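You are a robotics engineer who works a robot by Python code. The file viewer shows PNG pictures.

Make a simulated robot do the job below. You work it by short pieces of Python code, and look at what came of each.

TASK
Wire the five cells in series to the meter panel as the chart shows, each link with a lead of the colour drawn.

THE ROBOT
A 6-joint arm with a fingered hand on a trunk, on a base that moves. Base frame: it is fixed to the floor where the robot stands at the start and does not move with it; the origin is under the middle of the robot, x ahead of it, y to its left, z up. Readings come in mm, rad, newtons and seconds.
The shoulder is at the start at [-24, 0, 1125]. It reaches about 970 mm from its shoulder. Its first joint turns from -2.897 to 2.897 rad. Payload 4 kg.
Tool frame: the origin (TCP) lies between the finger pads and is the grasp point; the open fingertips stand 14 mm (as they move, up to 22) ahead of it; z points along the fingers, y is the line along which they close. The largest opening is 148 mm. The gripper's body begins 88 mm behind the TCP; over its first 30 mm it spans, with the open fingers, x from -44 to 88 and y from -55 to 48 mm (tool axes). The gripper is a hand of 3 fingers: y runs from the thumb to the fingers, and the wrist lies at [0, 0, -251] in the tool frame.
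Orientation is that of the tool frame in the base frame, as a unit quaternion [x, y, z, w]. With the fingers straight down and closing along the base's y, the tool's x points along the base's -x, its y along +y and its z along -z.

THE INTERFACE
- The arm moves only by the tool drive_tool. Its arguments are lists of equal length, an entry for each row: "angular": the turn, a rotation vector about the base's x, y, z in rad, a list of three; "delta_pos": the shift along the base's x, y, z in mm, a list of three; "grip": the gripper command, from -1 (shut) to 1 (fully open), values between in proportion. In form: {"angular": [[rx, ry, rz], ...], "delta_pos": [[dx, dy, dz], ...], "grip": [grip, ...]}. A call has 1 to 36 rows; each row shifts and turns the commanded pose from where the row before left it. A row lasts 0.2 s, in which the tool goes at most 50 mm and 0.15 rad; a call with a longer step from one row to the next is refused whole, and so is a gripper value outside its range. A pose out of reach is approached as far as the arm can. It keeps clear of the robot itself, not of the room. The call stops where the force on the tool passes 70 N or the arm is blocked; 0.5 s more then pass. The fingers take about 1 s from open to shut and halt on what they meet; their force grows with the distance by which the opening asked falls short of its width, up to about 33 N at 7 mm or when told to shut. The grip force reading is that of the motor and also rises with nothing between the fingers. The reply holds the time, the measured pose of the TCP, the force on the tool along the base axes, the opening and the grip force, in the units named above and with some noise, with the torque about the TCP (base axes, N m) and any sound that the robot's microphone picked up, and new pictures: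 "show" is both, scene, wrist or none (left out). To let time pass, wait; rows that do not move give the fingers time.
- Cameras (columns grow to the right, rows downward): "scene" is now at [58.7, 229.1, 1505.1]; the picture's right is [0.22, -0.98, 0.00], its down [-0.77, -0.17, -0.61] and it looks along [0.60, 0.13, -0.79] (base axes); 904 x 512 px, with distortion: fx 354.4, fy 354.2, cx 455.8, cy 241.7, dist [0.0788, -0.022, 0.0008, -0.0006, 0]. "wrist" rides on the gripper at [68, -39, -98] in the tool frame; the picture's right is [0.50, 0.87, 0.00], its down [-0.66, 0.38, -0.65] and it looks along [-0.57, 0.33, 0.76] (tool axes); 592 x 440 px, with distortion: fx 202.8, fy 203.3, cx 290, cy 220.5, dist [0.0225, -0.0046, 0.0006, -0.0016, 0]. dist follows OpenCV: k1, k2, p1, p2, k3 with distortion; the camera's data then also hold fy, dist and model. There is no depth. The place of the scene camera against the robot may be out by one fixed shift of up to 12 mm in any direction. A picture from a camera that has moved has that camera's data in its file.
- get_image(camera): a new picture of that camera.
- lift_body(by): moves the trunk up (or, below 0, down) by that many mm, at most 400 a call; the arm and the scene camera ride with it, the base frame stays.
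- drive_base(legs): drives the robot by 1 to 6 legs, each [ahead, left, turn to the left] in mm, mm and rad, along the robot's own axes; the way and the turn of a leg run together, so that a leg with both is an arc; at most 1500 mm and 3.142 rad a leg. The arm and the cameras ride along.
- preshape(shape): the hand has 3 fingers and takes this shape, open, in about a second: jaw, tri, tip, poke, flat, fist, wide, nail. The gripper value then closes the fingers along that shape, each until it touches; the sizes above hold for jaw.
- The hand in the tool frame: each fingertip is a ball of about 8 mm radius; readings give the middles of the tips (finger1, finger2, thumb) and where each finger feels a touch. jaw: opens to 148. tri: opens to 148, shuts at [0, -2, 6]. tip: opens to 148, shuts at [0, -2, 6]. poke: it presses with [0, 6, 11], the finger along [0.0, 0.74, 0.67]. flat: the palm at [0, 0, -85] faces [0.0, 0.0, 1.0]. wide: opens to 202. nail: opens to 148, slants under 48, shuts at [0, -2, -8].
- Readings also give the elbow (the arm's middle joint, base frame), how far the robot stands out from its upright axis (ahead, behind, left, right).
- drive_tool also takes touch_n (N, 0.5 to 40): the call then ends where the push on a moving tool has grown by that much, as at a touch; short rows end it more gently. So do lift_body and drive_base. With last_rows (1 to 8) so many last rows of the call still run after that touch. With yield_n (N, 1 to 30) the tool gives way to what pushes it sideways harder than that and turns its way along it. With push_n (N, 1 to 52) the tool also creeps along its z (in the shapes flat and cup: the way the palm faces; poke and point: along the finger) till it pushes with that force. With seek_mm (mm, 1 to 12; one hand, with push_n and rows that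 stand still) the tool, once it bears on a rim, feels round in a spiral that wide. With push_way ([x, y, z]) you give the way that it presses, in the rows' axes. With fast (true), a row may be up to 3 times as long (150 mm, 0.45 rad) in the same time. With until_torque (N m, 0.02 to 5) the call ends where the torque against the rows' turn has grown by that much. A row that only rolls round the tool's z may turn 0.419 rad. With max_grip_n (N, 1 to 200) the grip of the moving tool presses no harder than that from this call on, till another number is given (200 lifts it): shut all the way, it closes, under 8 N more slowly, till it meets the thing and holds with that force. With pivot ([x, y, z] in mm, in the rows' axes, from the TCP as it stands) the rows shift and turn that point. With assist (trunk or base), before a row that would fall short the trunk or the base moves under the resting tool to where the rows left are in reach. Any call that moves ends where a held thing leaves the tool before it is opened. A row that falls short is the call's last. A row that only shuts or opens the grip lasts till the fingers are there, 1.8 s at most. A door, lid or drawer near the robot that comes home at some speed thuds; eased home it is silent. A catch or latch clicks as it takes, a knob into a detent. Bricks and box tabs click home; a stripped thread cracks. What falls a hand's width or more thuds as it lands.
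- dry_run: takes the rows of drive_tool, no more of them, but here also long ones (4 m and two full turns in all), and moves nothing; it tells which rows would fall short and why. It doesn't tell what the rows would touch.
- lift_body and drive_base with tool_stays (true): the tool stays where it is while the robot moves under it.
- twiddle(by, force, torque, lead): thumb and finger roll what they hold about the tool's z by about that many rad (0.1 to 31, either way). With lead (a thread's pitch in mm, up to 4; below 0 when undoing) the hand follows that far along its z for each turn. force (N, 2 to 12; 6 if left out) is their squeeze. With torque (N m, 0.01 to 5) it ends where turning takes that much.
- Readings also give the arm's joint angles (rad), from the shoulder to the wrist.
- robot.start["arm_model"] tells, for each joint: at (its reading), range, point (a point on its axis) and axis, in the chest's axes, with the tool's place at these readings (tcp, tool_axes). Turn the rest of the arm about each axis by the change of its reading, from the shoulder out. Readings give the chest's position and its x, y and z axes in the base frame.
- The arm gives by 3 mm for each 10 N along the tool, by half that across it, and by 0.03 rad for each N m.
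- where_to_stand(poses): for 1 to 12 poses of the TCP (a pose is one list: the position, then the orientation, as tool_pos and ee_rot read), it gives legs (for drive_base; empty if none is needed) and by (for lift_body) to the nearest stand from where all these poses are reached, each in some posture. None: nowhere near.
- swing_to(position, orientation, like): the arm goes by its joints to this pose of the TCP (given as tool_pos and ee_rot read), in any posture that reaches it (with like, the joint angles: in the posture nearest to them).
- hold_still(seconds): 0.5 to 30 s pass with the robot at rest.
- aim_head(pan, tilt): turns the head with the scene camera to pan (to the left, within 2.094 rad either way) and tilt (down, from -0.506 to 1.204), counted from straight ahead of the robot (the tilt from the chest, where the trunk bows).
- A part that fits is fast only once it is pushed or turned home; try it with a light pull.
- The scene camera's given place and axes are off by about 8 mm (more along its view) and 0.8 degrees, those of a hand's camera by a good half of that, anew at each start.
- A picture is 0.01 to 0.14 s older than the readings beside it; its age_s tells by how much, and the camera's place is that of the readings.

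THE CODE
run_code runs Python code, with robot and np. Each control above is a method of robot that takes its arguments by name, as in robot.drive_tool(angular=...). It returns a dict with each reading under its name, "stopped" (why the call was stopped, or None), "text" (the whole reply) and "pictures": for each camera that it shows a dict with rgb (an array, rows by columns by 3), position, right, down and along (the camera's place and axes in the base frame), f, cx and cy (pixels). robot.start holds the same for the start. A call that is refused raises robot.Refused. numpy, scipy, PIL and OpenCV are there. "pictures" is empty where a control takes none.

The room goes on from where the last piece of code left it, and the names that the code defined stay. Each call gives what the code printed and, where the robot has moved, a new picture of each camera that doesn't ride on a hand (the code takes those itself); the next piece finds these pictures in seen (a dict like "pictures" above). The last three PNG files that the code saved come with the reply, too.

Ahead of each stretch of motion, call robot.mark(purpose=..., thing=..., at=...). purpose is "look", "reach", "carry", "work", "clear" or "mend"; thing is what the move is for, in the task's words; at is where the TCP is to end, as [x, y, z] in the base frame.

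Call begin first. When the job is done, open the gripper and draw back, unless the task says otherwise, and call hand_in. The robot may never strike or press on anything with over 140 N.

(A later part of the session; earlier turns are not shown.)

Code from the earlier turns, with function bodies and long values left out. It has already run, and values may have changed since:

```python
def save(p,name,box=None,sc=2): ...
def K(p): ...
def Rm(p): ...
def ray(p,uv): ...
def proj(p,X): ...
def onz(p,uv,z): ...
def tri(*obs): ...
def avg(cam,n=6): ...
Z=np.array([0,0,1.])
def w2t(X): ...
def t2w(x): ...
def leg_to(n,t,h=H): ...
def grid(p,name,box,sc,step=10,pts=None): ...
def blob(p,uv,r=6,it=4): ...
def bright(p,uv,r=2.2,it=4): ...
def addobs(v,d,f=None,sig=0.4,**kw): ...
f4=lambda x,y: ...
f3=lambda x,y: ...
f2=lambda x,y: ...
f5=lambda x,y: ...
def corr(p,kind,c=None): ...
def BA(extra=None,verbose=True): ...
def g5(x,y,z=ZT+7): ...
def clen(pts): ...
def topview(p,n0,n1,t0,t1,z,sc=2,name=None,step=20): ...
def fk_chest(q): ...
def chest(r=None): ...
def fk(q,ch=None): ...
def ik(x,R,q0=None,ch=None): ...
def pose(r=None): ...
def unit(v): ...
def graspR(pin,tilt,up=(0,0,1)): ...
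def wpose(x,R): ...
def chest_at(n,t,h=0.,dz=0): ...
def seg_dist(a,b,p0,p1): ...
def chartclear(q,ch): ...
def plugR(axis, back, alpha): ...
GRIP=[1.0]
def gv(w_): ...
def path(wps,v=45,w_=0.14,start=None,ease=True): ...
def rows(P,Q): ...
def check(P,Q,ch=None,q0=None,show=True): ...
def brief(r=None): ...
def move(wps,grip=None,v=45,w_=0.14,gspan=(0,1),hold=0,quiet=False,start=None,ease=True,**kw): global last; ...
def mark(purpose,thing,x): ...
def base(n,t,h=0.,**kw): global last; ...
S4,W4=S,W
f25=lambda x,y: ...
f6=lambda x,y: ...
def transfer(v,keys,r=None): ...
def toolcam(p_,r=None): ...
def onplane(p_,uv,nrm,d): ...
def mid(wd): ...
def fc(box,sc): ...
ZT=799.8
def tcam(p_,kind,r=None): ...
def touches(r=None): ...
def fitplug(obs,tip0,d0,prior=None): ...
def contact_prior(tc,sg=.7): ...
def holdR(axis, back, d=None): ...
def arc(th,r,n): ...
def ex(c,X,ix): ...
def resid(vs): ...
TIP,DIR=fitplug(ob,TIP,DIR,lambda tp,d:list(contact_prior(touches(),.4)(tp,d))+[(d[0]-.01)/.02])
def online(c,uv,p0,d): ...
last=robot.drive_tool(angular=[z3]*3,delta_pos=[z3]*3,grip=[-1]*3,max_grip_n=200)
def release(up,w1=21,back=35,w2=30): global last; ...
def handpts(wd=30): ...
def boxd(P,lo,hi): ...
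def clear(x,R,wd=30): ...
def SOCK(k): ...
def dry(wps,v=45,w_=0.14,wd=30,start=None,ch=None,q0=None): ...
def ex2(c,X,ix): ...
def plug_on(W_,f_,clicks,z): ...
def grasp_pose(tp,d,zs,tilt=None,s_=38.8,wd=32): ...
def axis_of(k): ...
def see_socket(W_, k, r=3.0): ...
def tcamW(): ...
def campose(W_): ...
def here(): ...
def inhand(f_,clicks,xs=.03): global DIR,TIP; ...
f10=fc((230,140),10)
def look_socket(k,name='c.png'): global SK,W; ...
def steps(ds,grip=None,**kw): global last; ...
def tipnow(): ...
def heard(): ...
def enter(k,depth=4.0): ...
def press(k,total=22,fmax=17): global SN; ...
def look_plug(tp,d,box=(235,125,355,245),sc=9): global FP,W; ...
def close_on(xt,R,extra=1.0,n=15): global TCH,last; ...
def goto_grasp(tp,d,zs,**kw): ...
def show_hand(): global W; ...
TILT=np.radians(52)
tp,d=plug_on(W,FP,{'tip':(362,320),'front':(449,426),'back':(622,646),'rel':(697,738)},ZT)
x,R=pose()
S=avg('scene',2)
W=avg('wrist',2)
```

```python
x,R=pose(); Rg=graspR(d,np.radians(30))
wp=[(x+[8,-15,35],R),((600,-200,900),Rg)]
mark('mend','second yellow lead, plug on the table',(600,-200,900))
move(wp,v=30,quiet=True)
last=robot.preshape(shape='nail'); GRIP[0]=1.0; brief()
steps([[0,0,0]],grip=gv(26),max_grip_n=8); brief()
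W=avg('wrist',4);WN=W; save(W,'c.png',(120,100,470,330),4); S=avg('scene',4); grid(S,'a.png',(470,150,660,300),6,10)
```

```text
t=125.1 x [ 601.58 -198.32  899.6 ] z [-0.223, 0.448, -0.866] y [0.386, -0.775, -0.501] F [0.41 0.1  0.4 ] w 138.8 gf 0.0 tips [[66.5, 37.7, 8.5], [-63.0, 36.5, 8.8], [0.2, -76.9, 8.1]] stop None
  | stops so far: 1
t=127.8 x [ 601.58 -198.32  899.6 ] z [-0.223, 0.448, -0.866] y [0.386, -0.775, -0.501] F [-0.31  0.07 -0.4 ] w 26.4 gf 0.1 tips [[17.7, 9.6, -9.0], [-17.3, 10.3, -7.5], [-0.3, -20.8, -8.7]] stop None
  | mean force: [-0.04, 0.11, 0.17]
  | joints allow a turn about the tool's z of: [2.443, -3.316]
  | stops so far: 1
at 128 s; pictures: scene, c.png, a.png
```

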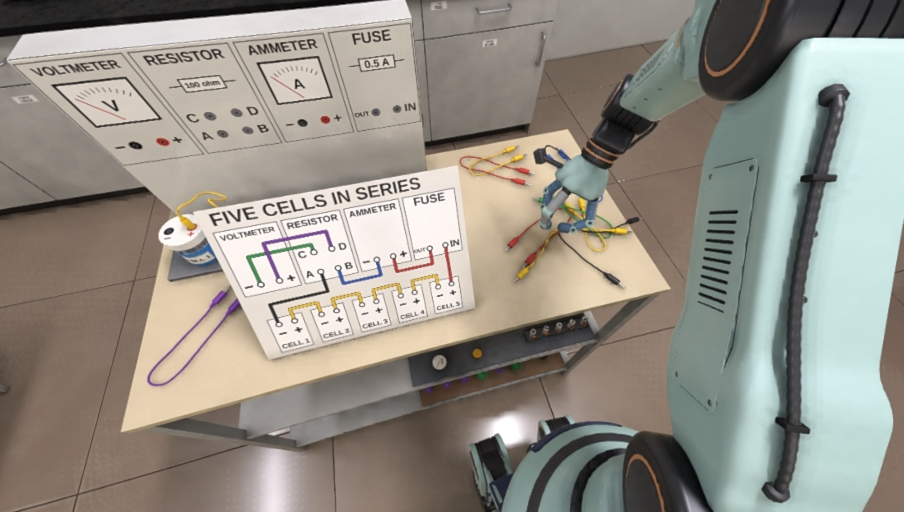

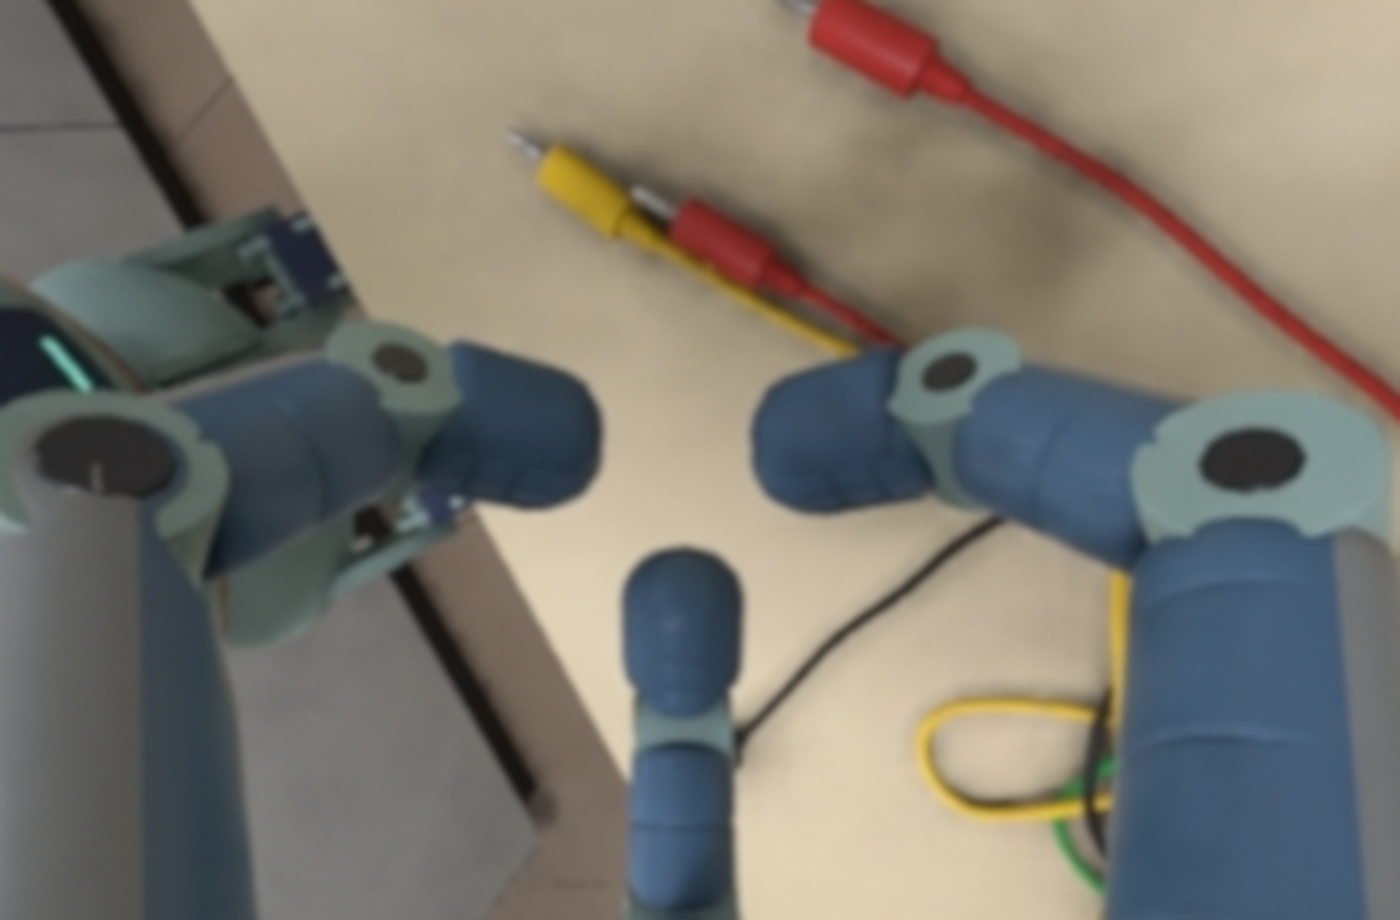

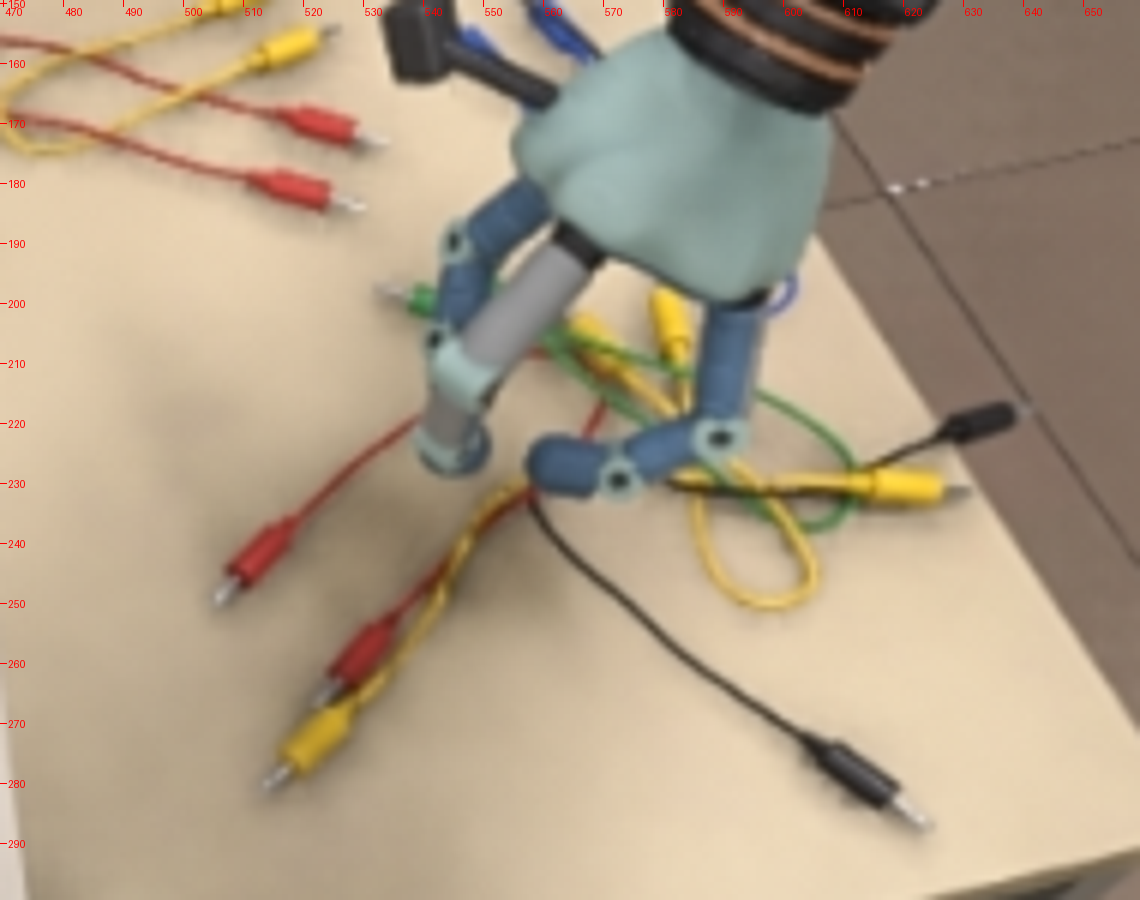

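```python
TC=tcamW(); f4_=fc((120,100),4)
def joints(f_,caps1,capst):
    for nm,az,side,caps in (('f1',30,-1,caps1),('th',-90,1,capst)):
        a=np.radians(az); rad=np.array([np.cos(a),np.sin(a),0]); tn=np.array([-np.sin(a),np.cos(a),0])
        for c in caps:
            X=onplane(TC,f_(*c),tn,side*8.5); print(nm,'R',round(X@rad,1),'z',round(X[2],1))
joints(f4_,((948,372),(1252,459)),((400,363),(103,455)))
print('jaw 32');joints(f25,((878,467),(1013,545)),((593,490),(428,543)))
grid(WN,'c.png',(200,165,380,295),7,10,proj(TC,np.array(last['fingertips'])))
grid(W4,'b.png',(200,165,380,295),7,10,proj(TC,np.array([[21.2,12,6.2],[-20.5,11.9,6.6],[.2,-24.1,6]])))
```

```text
f1 R 40.8 z -16.7
f1 R 59.1 z -44.0
th R 41.7 z -15.5
th R 58.8 z -43.2
jaw 32
f1 R 39.5 z -10.3
f1 R 51.7 z -41.2
th R 33.8 z -13.8
th R 52.0 z -40.9
at 128 s; pictures: c.png, b.png
```

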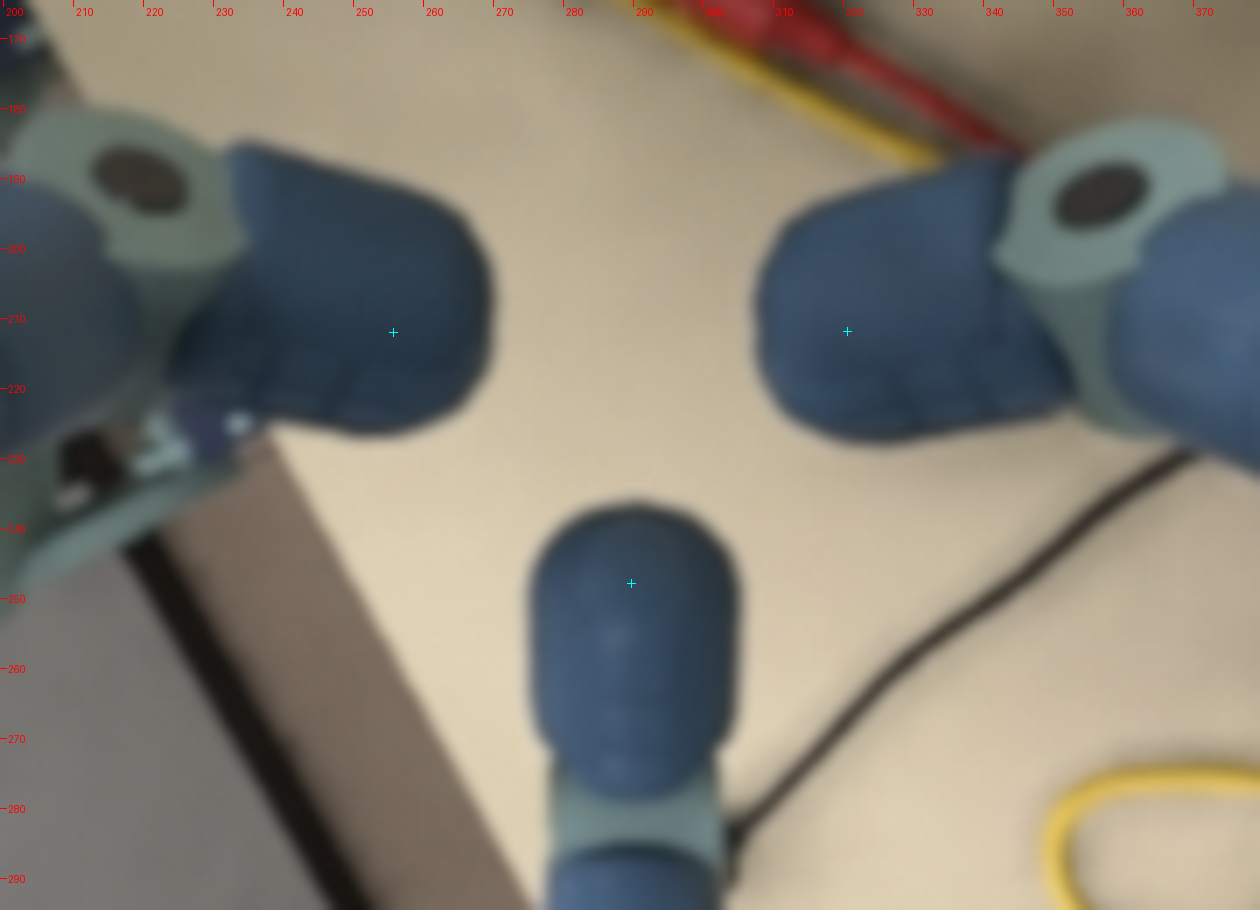

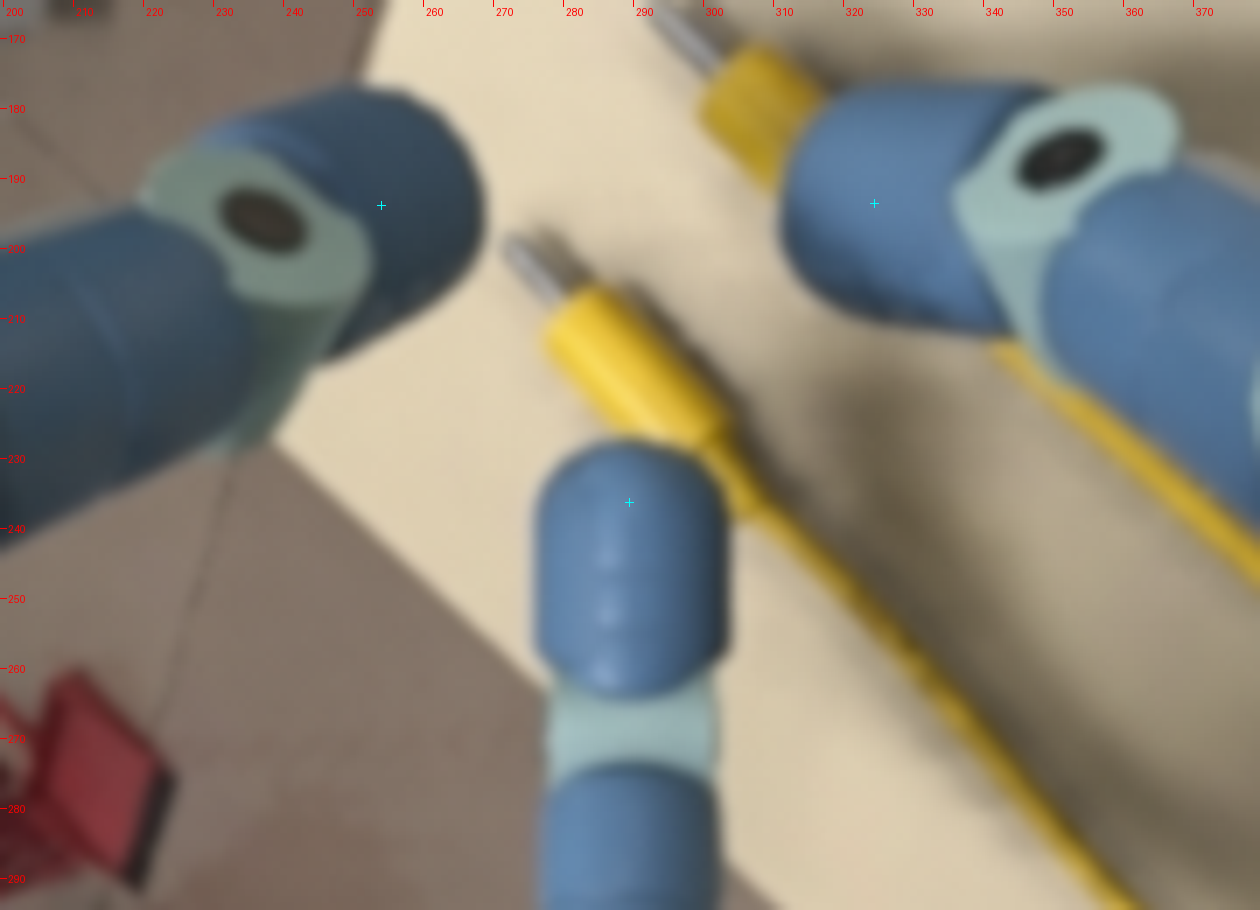

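```python
TIPZ=[-8.5]
def mid(wd): return np.array([0,(wd/2+8)/2,TIPZ[0]])
def grasp_pose(tp,d,zs,tilt=None,s_=38.8,wd=32):
    tilt=TILT if tilt is None else tilt; R=graspR(d,tilt); gp=tp-s_*d; x=gp-R@mid(wd); x[2]=zs+8.5+mid(wd)[1]*np.sin(tilt)+TIPZ[0]*np.cos(tilt); return x,R
TILT=np.radians(30)
tp,d=plug_on(WN,f4_,{'tip':(512,131),'front':(552,166),'back':(628,218)},ZT)
tr,dr=plug_on(WN,f4_,{'tip':(634,191),'front':(682,221),'back':(765,268)},ZT); print('red tip s,lat',(tp-tr)@d,(tr-tp)@np.cross(Z,d))
xt,Rg=grasp_pose(tp,d,ZT,s_=34,wd=26)
move([(xt+[0,0,30]-d*10,Rg),(xt+[0,0,7],Rg)],v=25,w_=.1,quiet=True,start=here())
look_plug(tp,d,(235,150,355,270),8)
```

```text
plug tip [ 538.8  -111.54  806.2 ] dir [-0.5   0.87 -0.  ] scale 0.98
plug tip [ 564.6  -142.18  806.2 ] dir [-0.59  0.81 -0.  ] scale 0.97
red tip s,lat 39.445512073882554 -6.973158905793897
pred {'tip': [269.0, 319.0], 'front': [413.0, 444.0], 'back': [667.0, 663.0], 'rel': [765.0, 748.0]}
at 130 s; pictures: scene, c.png
```

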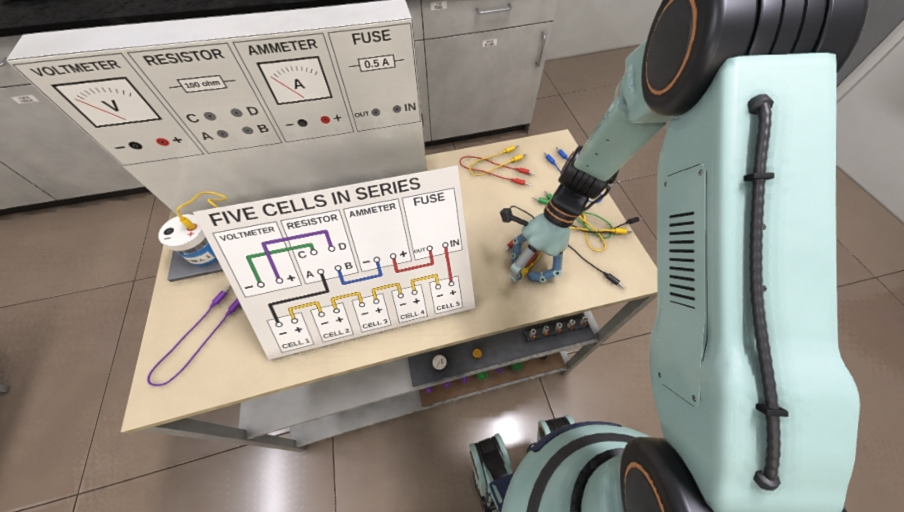

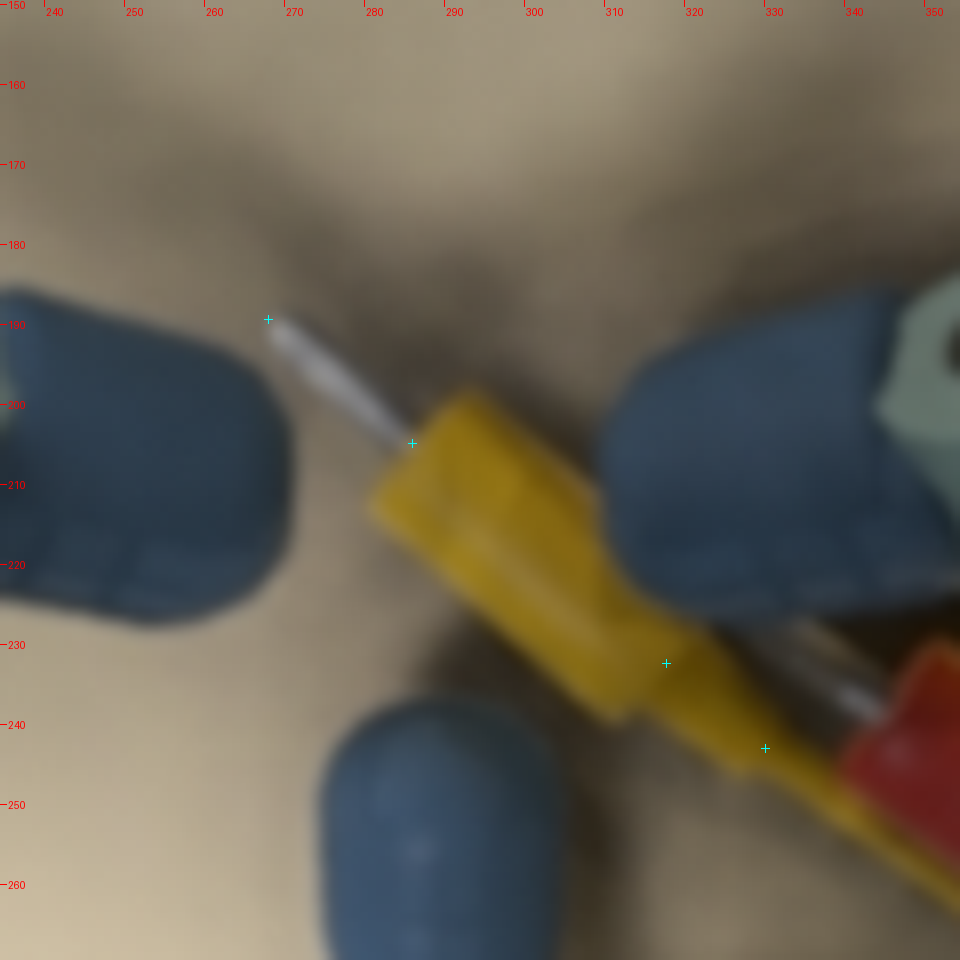

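```python
xt,_=grasp_pose(tp+[-.3,-.4,0],d,ZT,s_=32.5,wd=26)
x,_=here(); e=xt-x; print(e)
k=7; steps([np.array([e[0]*(i==0),e[1]*(i==0),(e[2]-3.5)/k*(i>0)]) for i in range(k+1)],touch_n=3); print('down',here()[0]-xt,w2t(last['force']),touches(),last['fingertips'])
dd=(Rg@np.array([0,4.5,0])+[0,0,-.7])/3
steps([dd]*3+[0*dd]*2,grip=[gv(20),gv(14),gv(9),-1.,-1.],max_grip_n=7); brief()
W=avg('wrist',3); grid(W,'c.png',(235,150,355,270),8,10)
```

```text
[-1.36  2.68 -6.58]
down [-1.49  1.7   0.81] [-0.55 -0.13  1.6 ] [[18.6, 15.6, -1.1], [-18.5, 15.8, -1.2], None] [[17.6, 9.9, -7.9], [-17.9, 10.0, -8.1], [-0.3, -20.8, -8.7]]
t=133.4 x [ 549.58 -130.7   805.1 ] z [-0.251, 0.433, -0.866] y [0.434, -0.749, -0.501] F [0.79 0.34 2.9 ] w 16.3 gf 7.1 tips [[13.5, 6.8, -10.0], [-12.7, 5.9, -10.1], [0.1, -13.9, -9.1]] stop None
  | mean force: [0.18, 0.11, 2.73]
  | touch: [[5.7, 7.3, -4.3], [-5.6, 7.0, -4.0], [-0.1, -9.3, -4.6]]
  | joints allow a turn about the tool's z of: [2.618, -3.316]
  | stops so far: 1
at 134 s; pictures: scene, c.png
```

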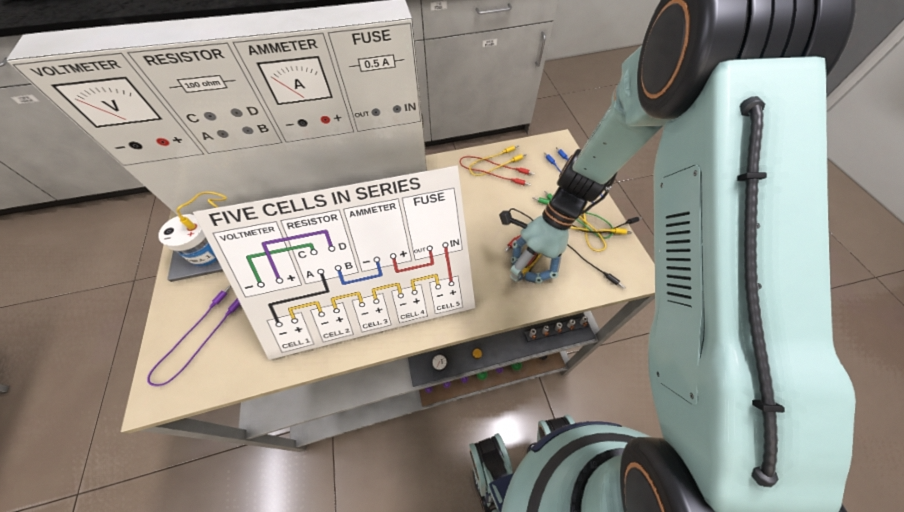

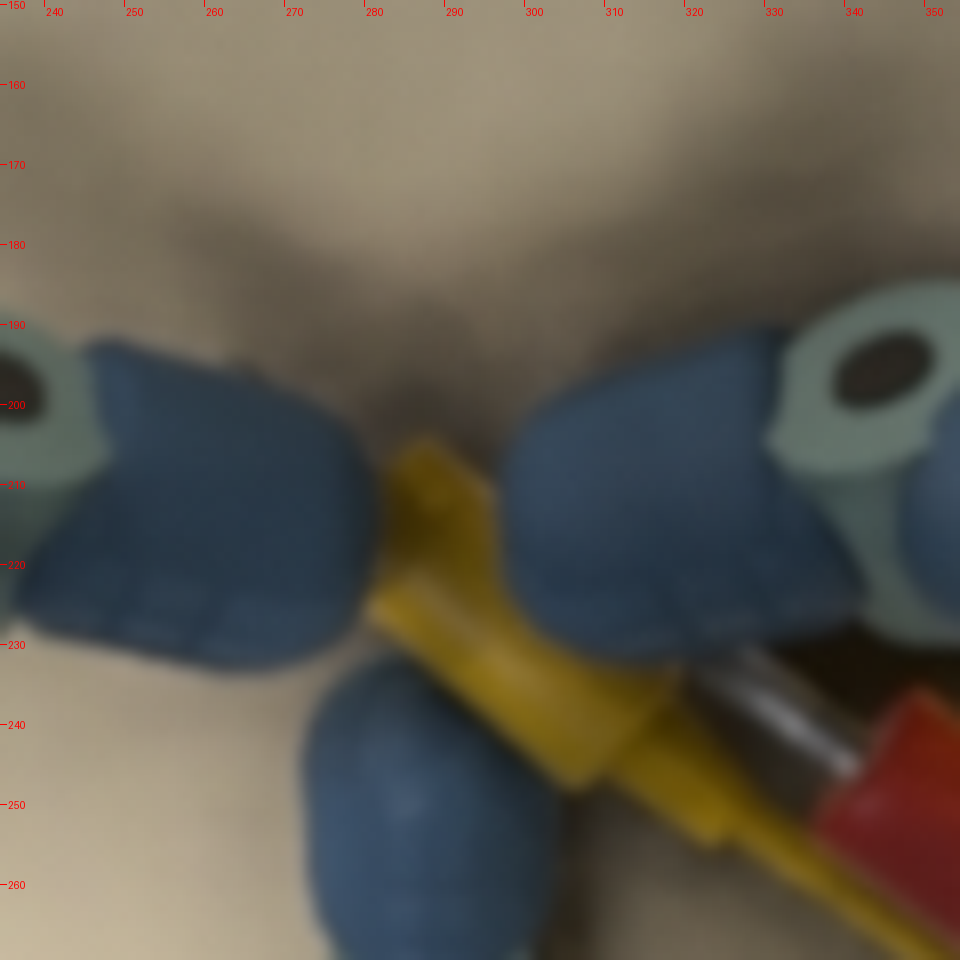

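```python
steps([[0,0,3],[0,0,5],[0,0,5],[0,0,0],[0,0,0]]); brief()
W=avg('wrist',3); grid(W,'c.png',(235,150,355,270),8,10); S=avg('scene',3); grid(S,'a.png',(490,230,570,300),10,10)
```

```text
t=136.0 x [ 549.7  -131.47  816.9 ] z [-0.251, 0.433, -0.866] y [0.434, -0.749, -0.501] F [ 0.17 -0.1  -0.2 ] w 15.9 gf 6.8 tips [[13.5, 6.8, -10.0], [-12.7, 5.9, -10.1], [0.1, -13.9, -9.1]] stop None
  | mean force: [0.14, 0.23, 0.17]
  | touch: [[5.7, 7.8, -4.6], [-5.8, 7.6, -5.0], [0.0, -8.8, -3.3]]
  | joints allow a turn about the tool's z of: [2.618, -3.316]
  | stops so far: 1
at 136 s; pictures: scene, c.png, a.png
```

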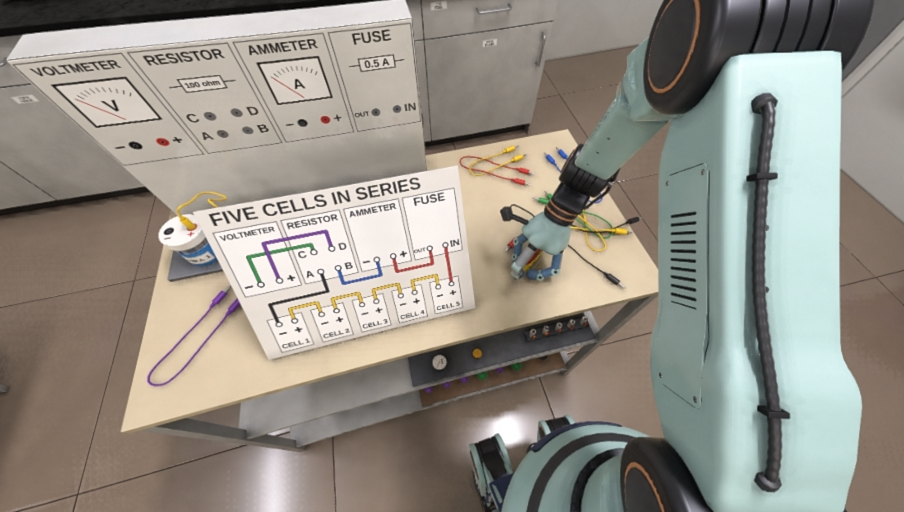

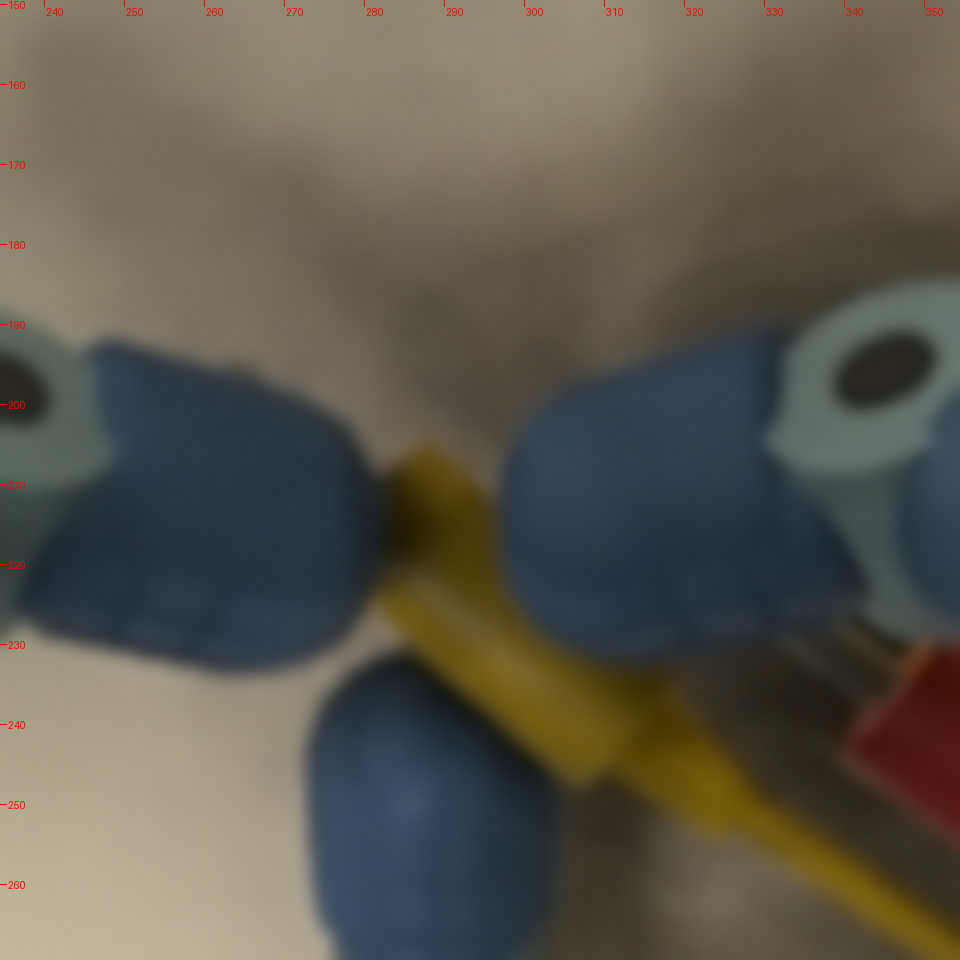

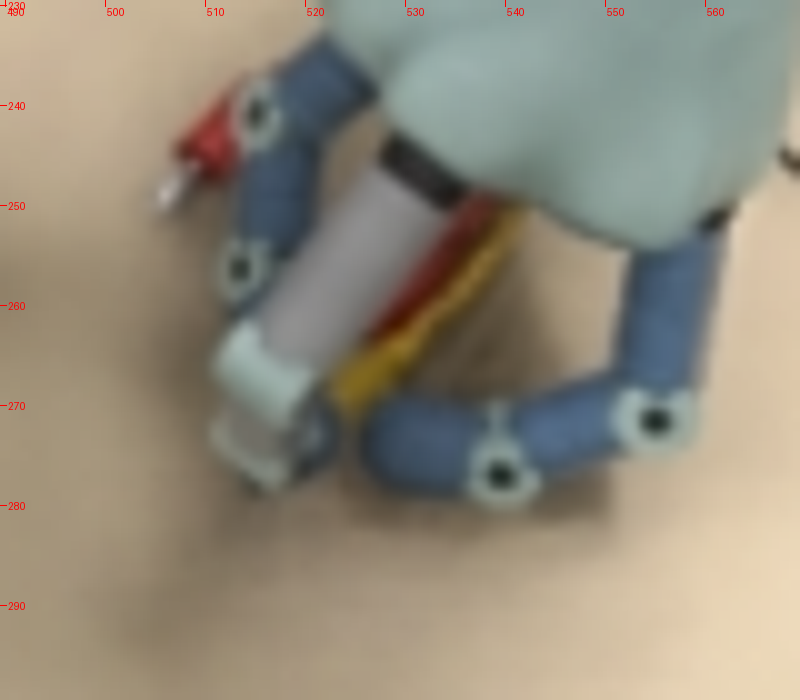

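```python
steps([[0,0,4],[0,0,4],[0,0,0],[0,0,0]],max_grip_n=16); brief()
W=avg('wrist',3); grid(W,'b.png',(235,150,355,270),7,10)
steps([[0,0,0]]*4,max_grip_n=200); brief()
W=avg('wrist',3); grid(W,'c.png',(235,150,355,270),7,10)
```

```text
t=137.3 x [ 548.84 -130.96  823.  ] z [-0.251, 0.433, -0.866] y [0.434, -0.749, -0.501] F [-0.74  0.33 -0.2 ] w 14.5 gf 15.7 tips [[13.5, 6.8, -10.0], [-12.3, 5.8, -10.2], [0.1, -13.3, -10.2]] stop None
  | mean force: [0.26, 0.04, -0.22]
  | touch: [[6.2, 6.7, -5.4], [-5.4, 7.2, -4.9], [1.2, -7.6, -2.5]]
  | joints allow a turn about the tool's z of: [2.618, -3.316]
  | stops so far: 1
t=138.4 x [ 548.9  -130.87  823.  ] z [-0.251, 0.433, -0.866] y [0.434, -0.749, -0.501] F [-0.41 -0.1   0.  ] w 12.5 gf 33.2 tips [[12.4, 4.5, -9.6], [-12.4, 5.1, -10.2], [0.5, -10.8, -11.6]] stop None
  | mean force: [-0.02, 0.03, -0.03]
  | touch: [[5.9, 5.8, -5.4], [-5.5, 6.3, -5.8], [0.2, -6.1, -5.2]]
  | joints allow a turn about the tool's z of: [2.618, -3.316]
  | stops so far: 1
at 138 s; pictures: scene, b.png, c.png
```

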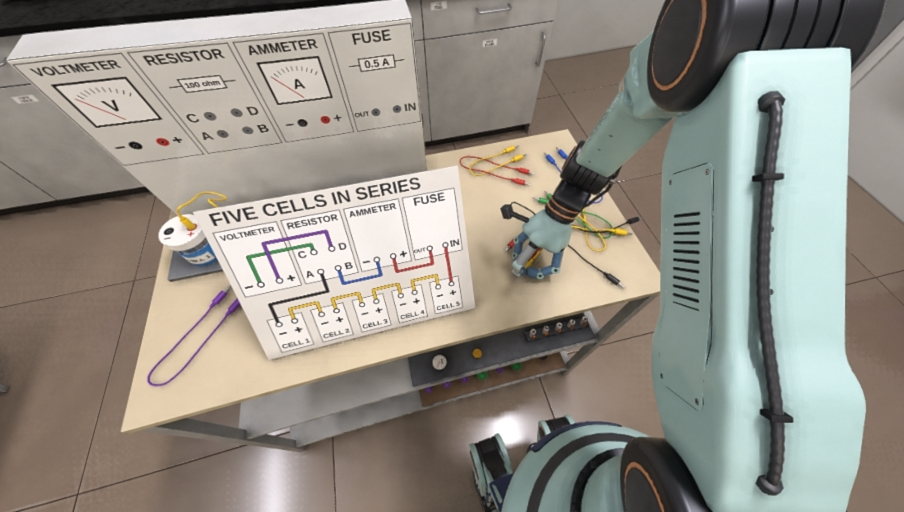

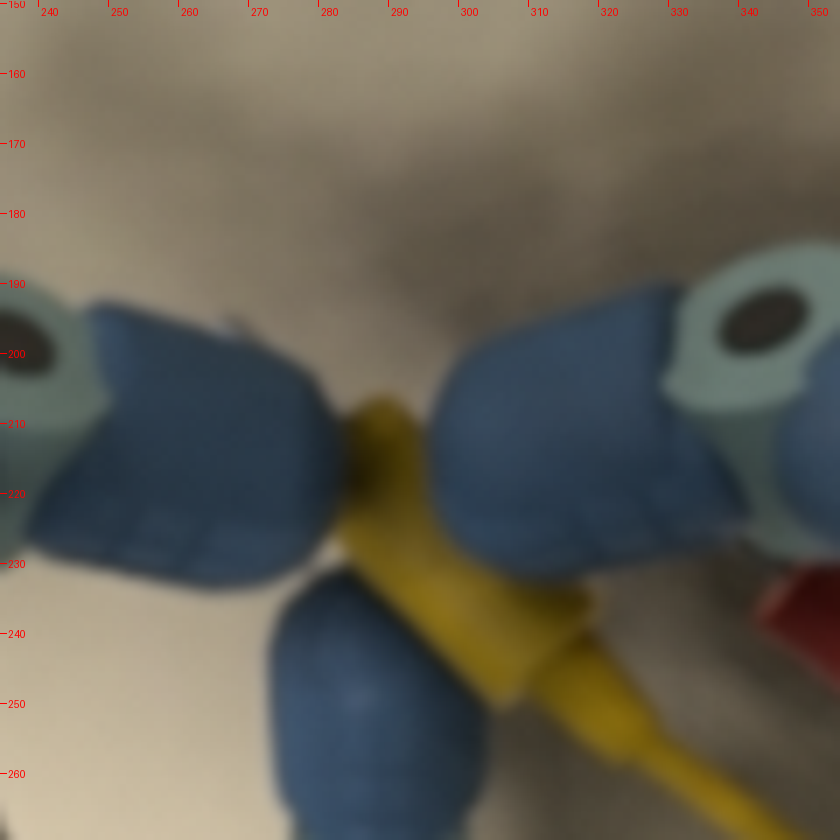

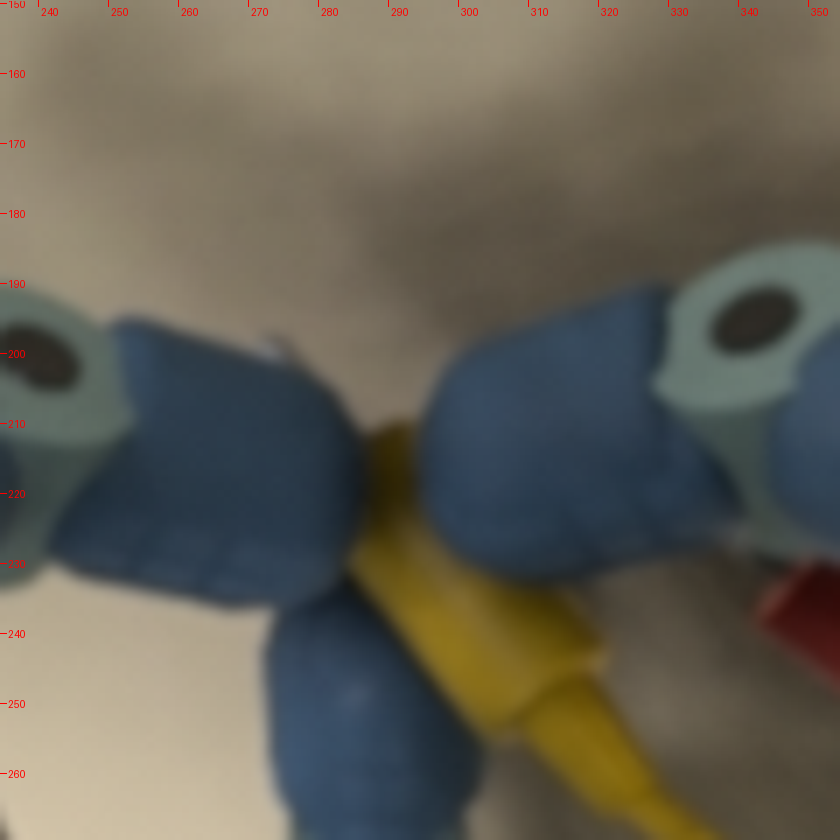

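```python
TCH=[touches()]; f7n=fc((235,150),7)
def inhand(f_,clicks,xs=.03):
    global TIP,DIR
    TW=tcamW(); sg={'tip':.5,'front':.8,'back':.8,'rel':.8}; m=np.mean([[(a+b)/2 for a,b in zip(*t_[:2])] for t_ in TCH],0); m[0]=(m[0]+(last['fingertips'][0][0]+last['fingertips'][1][0])/2)/2
    TIP,DIR=fitplug([(TW,k,f_(*a),sg[k]) for k,a in clicks.items()],m+np.array([0,-24,24.]),np.array([0,-.7,.7]),lambda tp,d:list(contact_prior([m,m],.4)(tp,d))+[d[0]/xs])
    nn=np.array([0,DIR[2],-DIR[1]]); th=np.array(last['fingertips'][2]); dip=th+21.5*np.array([0,-.95,-.31]); c=TIP+DIR*((m-TIP)@DIR)
    print('side contacts s=%.1f, below equator %.1f; thumb knuckle front at s=%.1f'%((TIP-m)@DIR,(m-c)@nn,(TIP-dip)@DIR-9))
inhand(f7n,{'tip':(270,343),'back':(553,698),'rel':(632,795)})
W=avg('wrist',3); save(W,'b.png',(120,100,470,330),3.5)
```

```text
tip [ -0.97 -11.38  12.35] dir [-0.035, -0.64, 0.767] alpha 39.9 res [-0.  -0.6  0.  -0.2  0.3  0.6 -0.  -0.5  0.6 -1.2] sd [0.44 0.4  0.56]
side contacts s=25.0, below equator 1.9; thumb knuckle front at s=1.8
at 138 s; pictures: b.png
```

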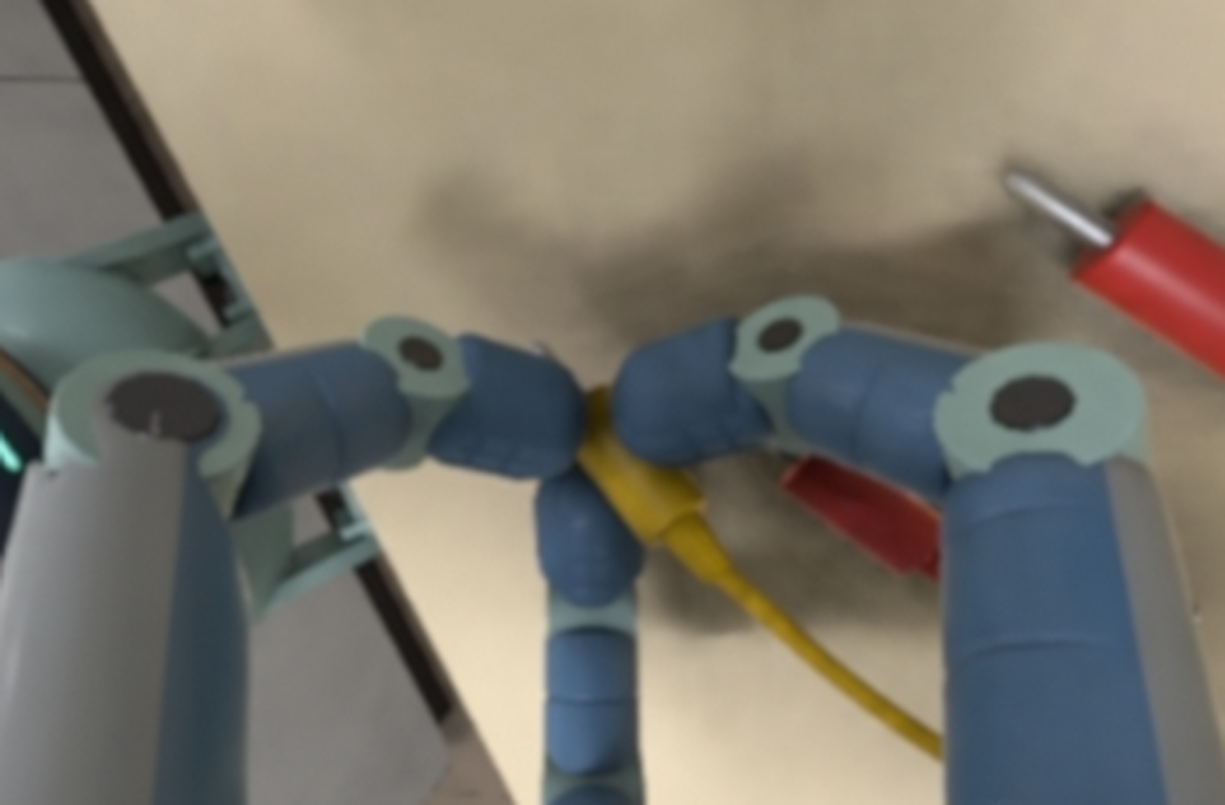

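```python
x,R=pose(); x1=x+[-30,34,0]; x1[2]=811
print(clear(x1,R,12))
mark('mend','second yellow lead, new grip farther back',x1)
move([(x+[-24,28,-3],R),(x1,R)],v=14,quiet=True); print(touches())
steps([[0,0,0],[0,0,0],[0,0,2]],grip=[gv(18),gv(26),gv(26)])
W=avg('wrist',3); FP=fc((225,160),8); grid(W,'c.png',(225,160,355,280),8,10); S=avg('scene',3); grid(S,'a.png',(470,170,660,310),6,10)
```

```text
{'panel': (282, 15), 'chart': (34, 15), 'table': (-6, 5), 'lids': (171, 15), 'plugs': (495, 15)}
[[6.1, 5.6, -5.3], [-5.1, 5.9, -4.7], [0.1, -5.8, -5.4]]
at 141 s; pictures: scene, c.png, a.png
```

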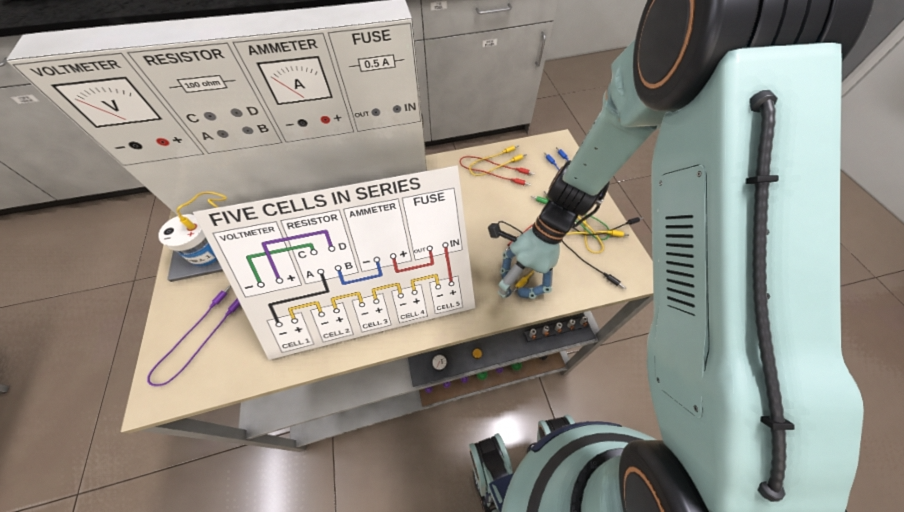

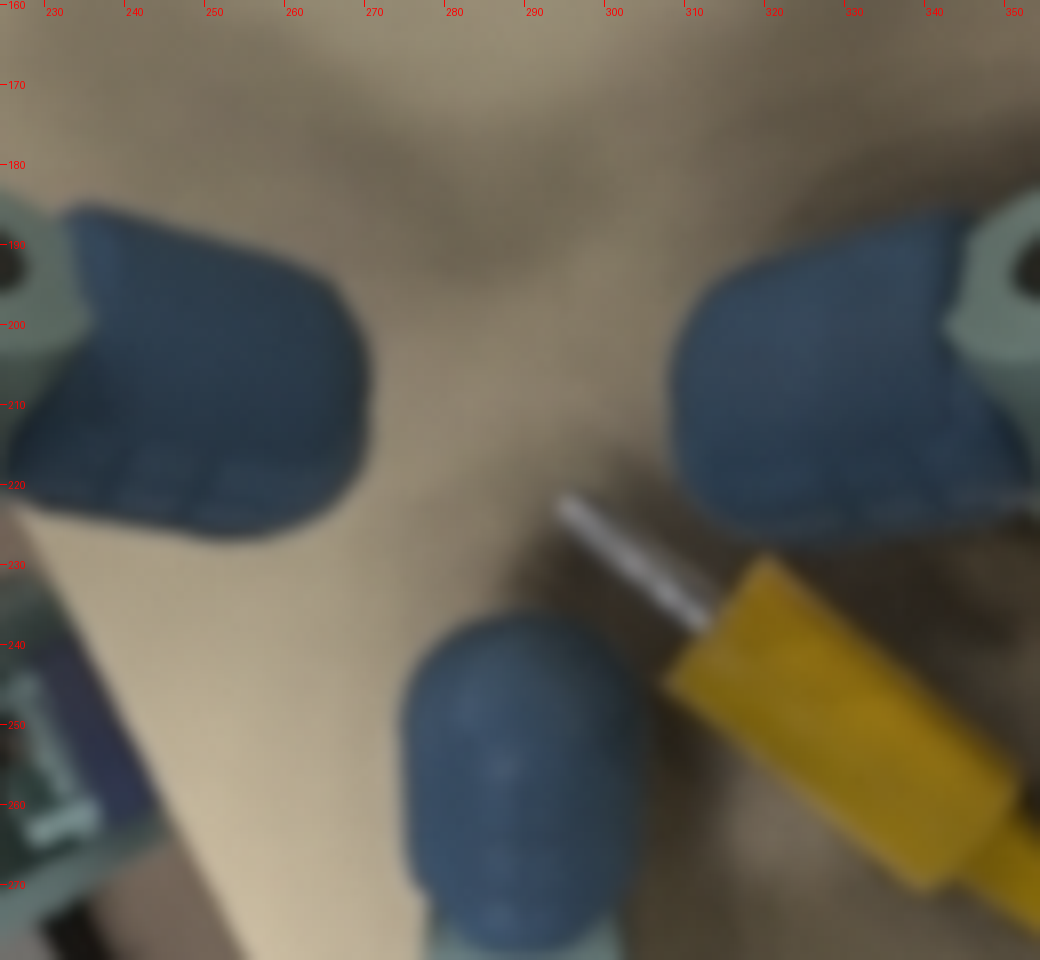

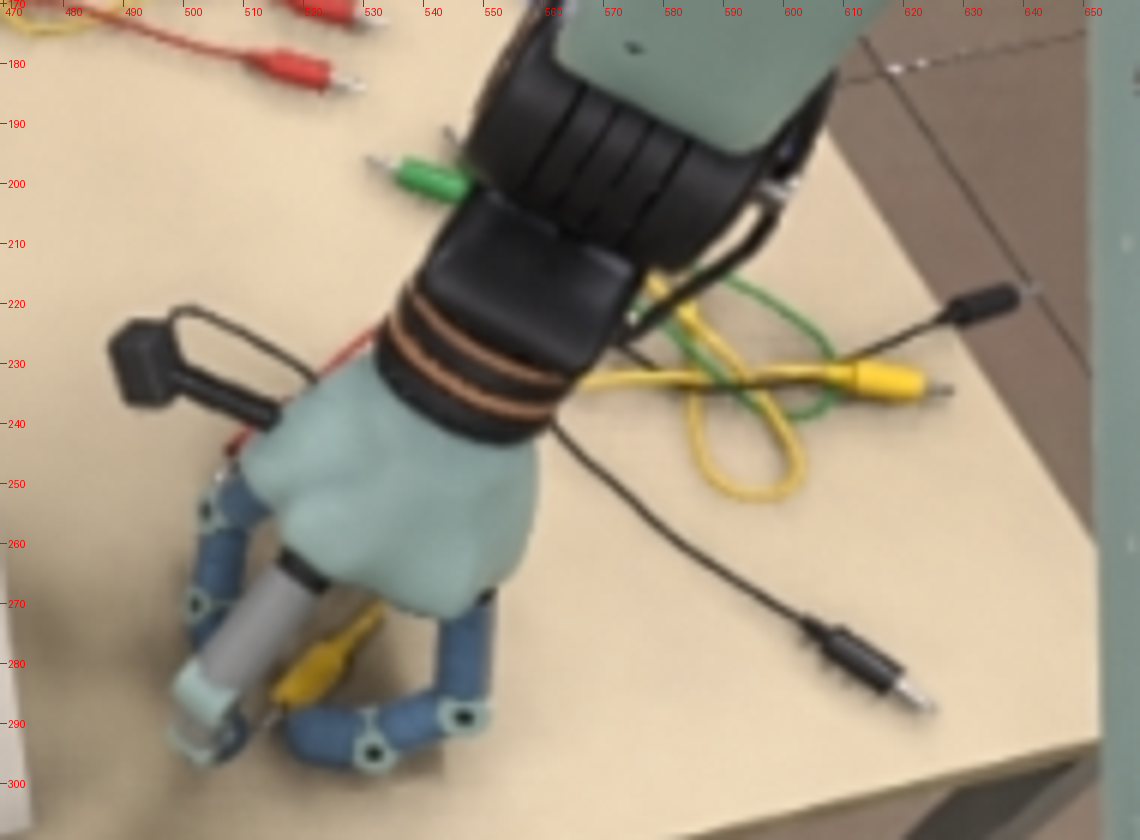

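```python
def nail_close(xt,Rg):
    global TCH
    x,_=here(); e=xt-x; k=max(2,int(np.ceil((-e[2]+2)/1.6)))
    steps([np.array([e[0]*(i==0),e[1]*(i==0),(e[2]-2)/k]) for i in range(k)],touch_n=3); print('down',here()[0]-xt,w2t(last['force']),touches())
    dd=(Rg@np.array([0,4.5,0])+[0,0,-.7])/3
    steps([dd]*3+[0*dd],grip=[gv(20),gv(14),gv(9),-1.],max_grip_n=7); print('closed',last['fingertips'],touches(),last['gripper_force'],w2t(last['force'])); TCH=[]
tp,d=plug_on(W,FP,{'tip':(560,498),'front':(716,620),'back':(976,843)},ZT)
xt,Rg=grasp_pose(tp,d,ZT,s_=42,wd=26)
mark('reach','second yellow lead, first plug',xt)
move([(xt+[0,0,5],Rg)],v=12,w_=.1,quiet=True,start=here())
nail_close(xt,Rg)
W=avg('wrist',3); grid(W,'b.png',(235,160,345,270),7,10)
steps([[0,0,4],[0,0,8],[0,0,8]]); steps([[0,0,3],[0,0,3],[0,0,0],[0,0,0]],max_grip_n=200); brief()
def show_hand():
    global W,FH
    if all(touches()[:2]): TCH.append(touches())
    W=avg('wrist',4); FH=fc((235,160),9); grid(W,'c.png',(235,160,345,270),9,10)
show_hand()
```

```text
plug tip [ 515.15 -103.17  806.2 ] dir [-0.52  0.85 -0.  ] scale 1.03
down [2.14 0.36 0.82] [-0.87  0.88  2.9 ] [None, [-18.3, 16.4, -1.5], None]
closed [[13.0, 6.4, -9.8], [-11.7, 6.6, -9.9], [0.7, -14.4, -10.2]] [[6.6, 8.0, -4.3], [-5.2, 7.1, -3.7], [0.3, -9.6, -3.7]] 6.6 [0.   1.17 5.1 ]
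t=147.7 x [ 533.29 -130.77  830.  ] z [-0.263, 0.427, -0.865] y [0.457, -0.734, -0.502] F [ 0.19 -0.46  0.1 ] w 13.2 gf 33.5 tips [[11.9, 6.4, -11.1], [-11.9, 5.5, -10.4], [-0.2, -9.5, -10.7]] stop None
  | mean force: [0.33, -0.19, -0.43]
  | touch: [[5.9, 5.0, -3.5], [-5.7, 4.7, -3.3], [0.4, -5.4, -3.7]]
  | joints allow a turn about the tool's z of: [2.618, -3.316]
  | stops so far: 1
at 148 s; pictures: scene, b.png, c.png
```

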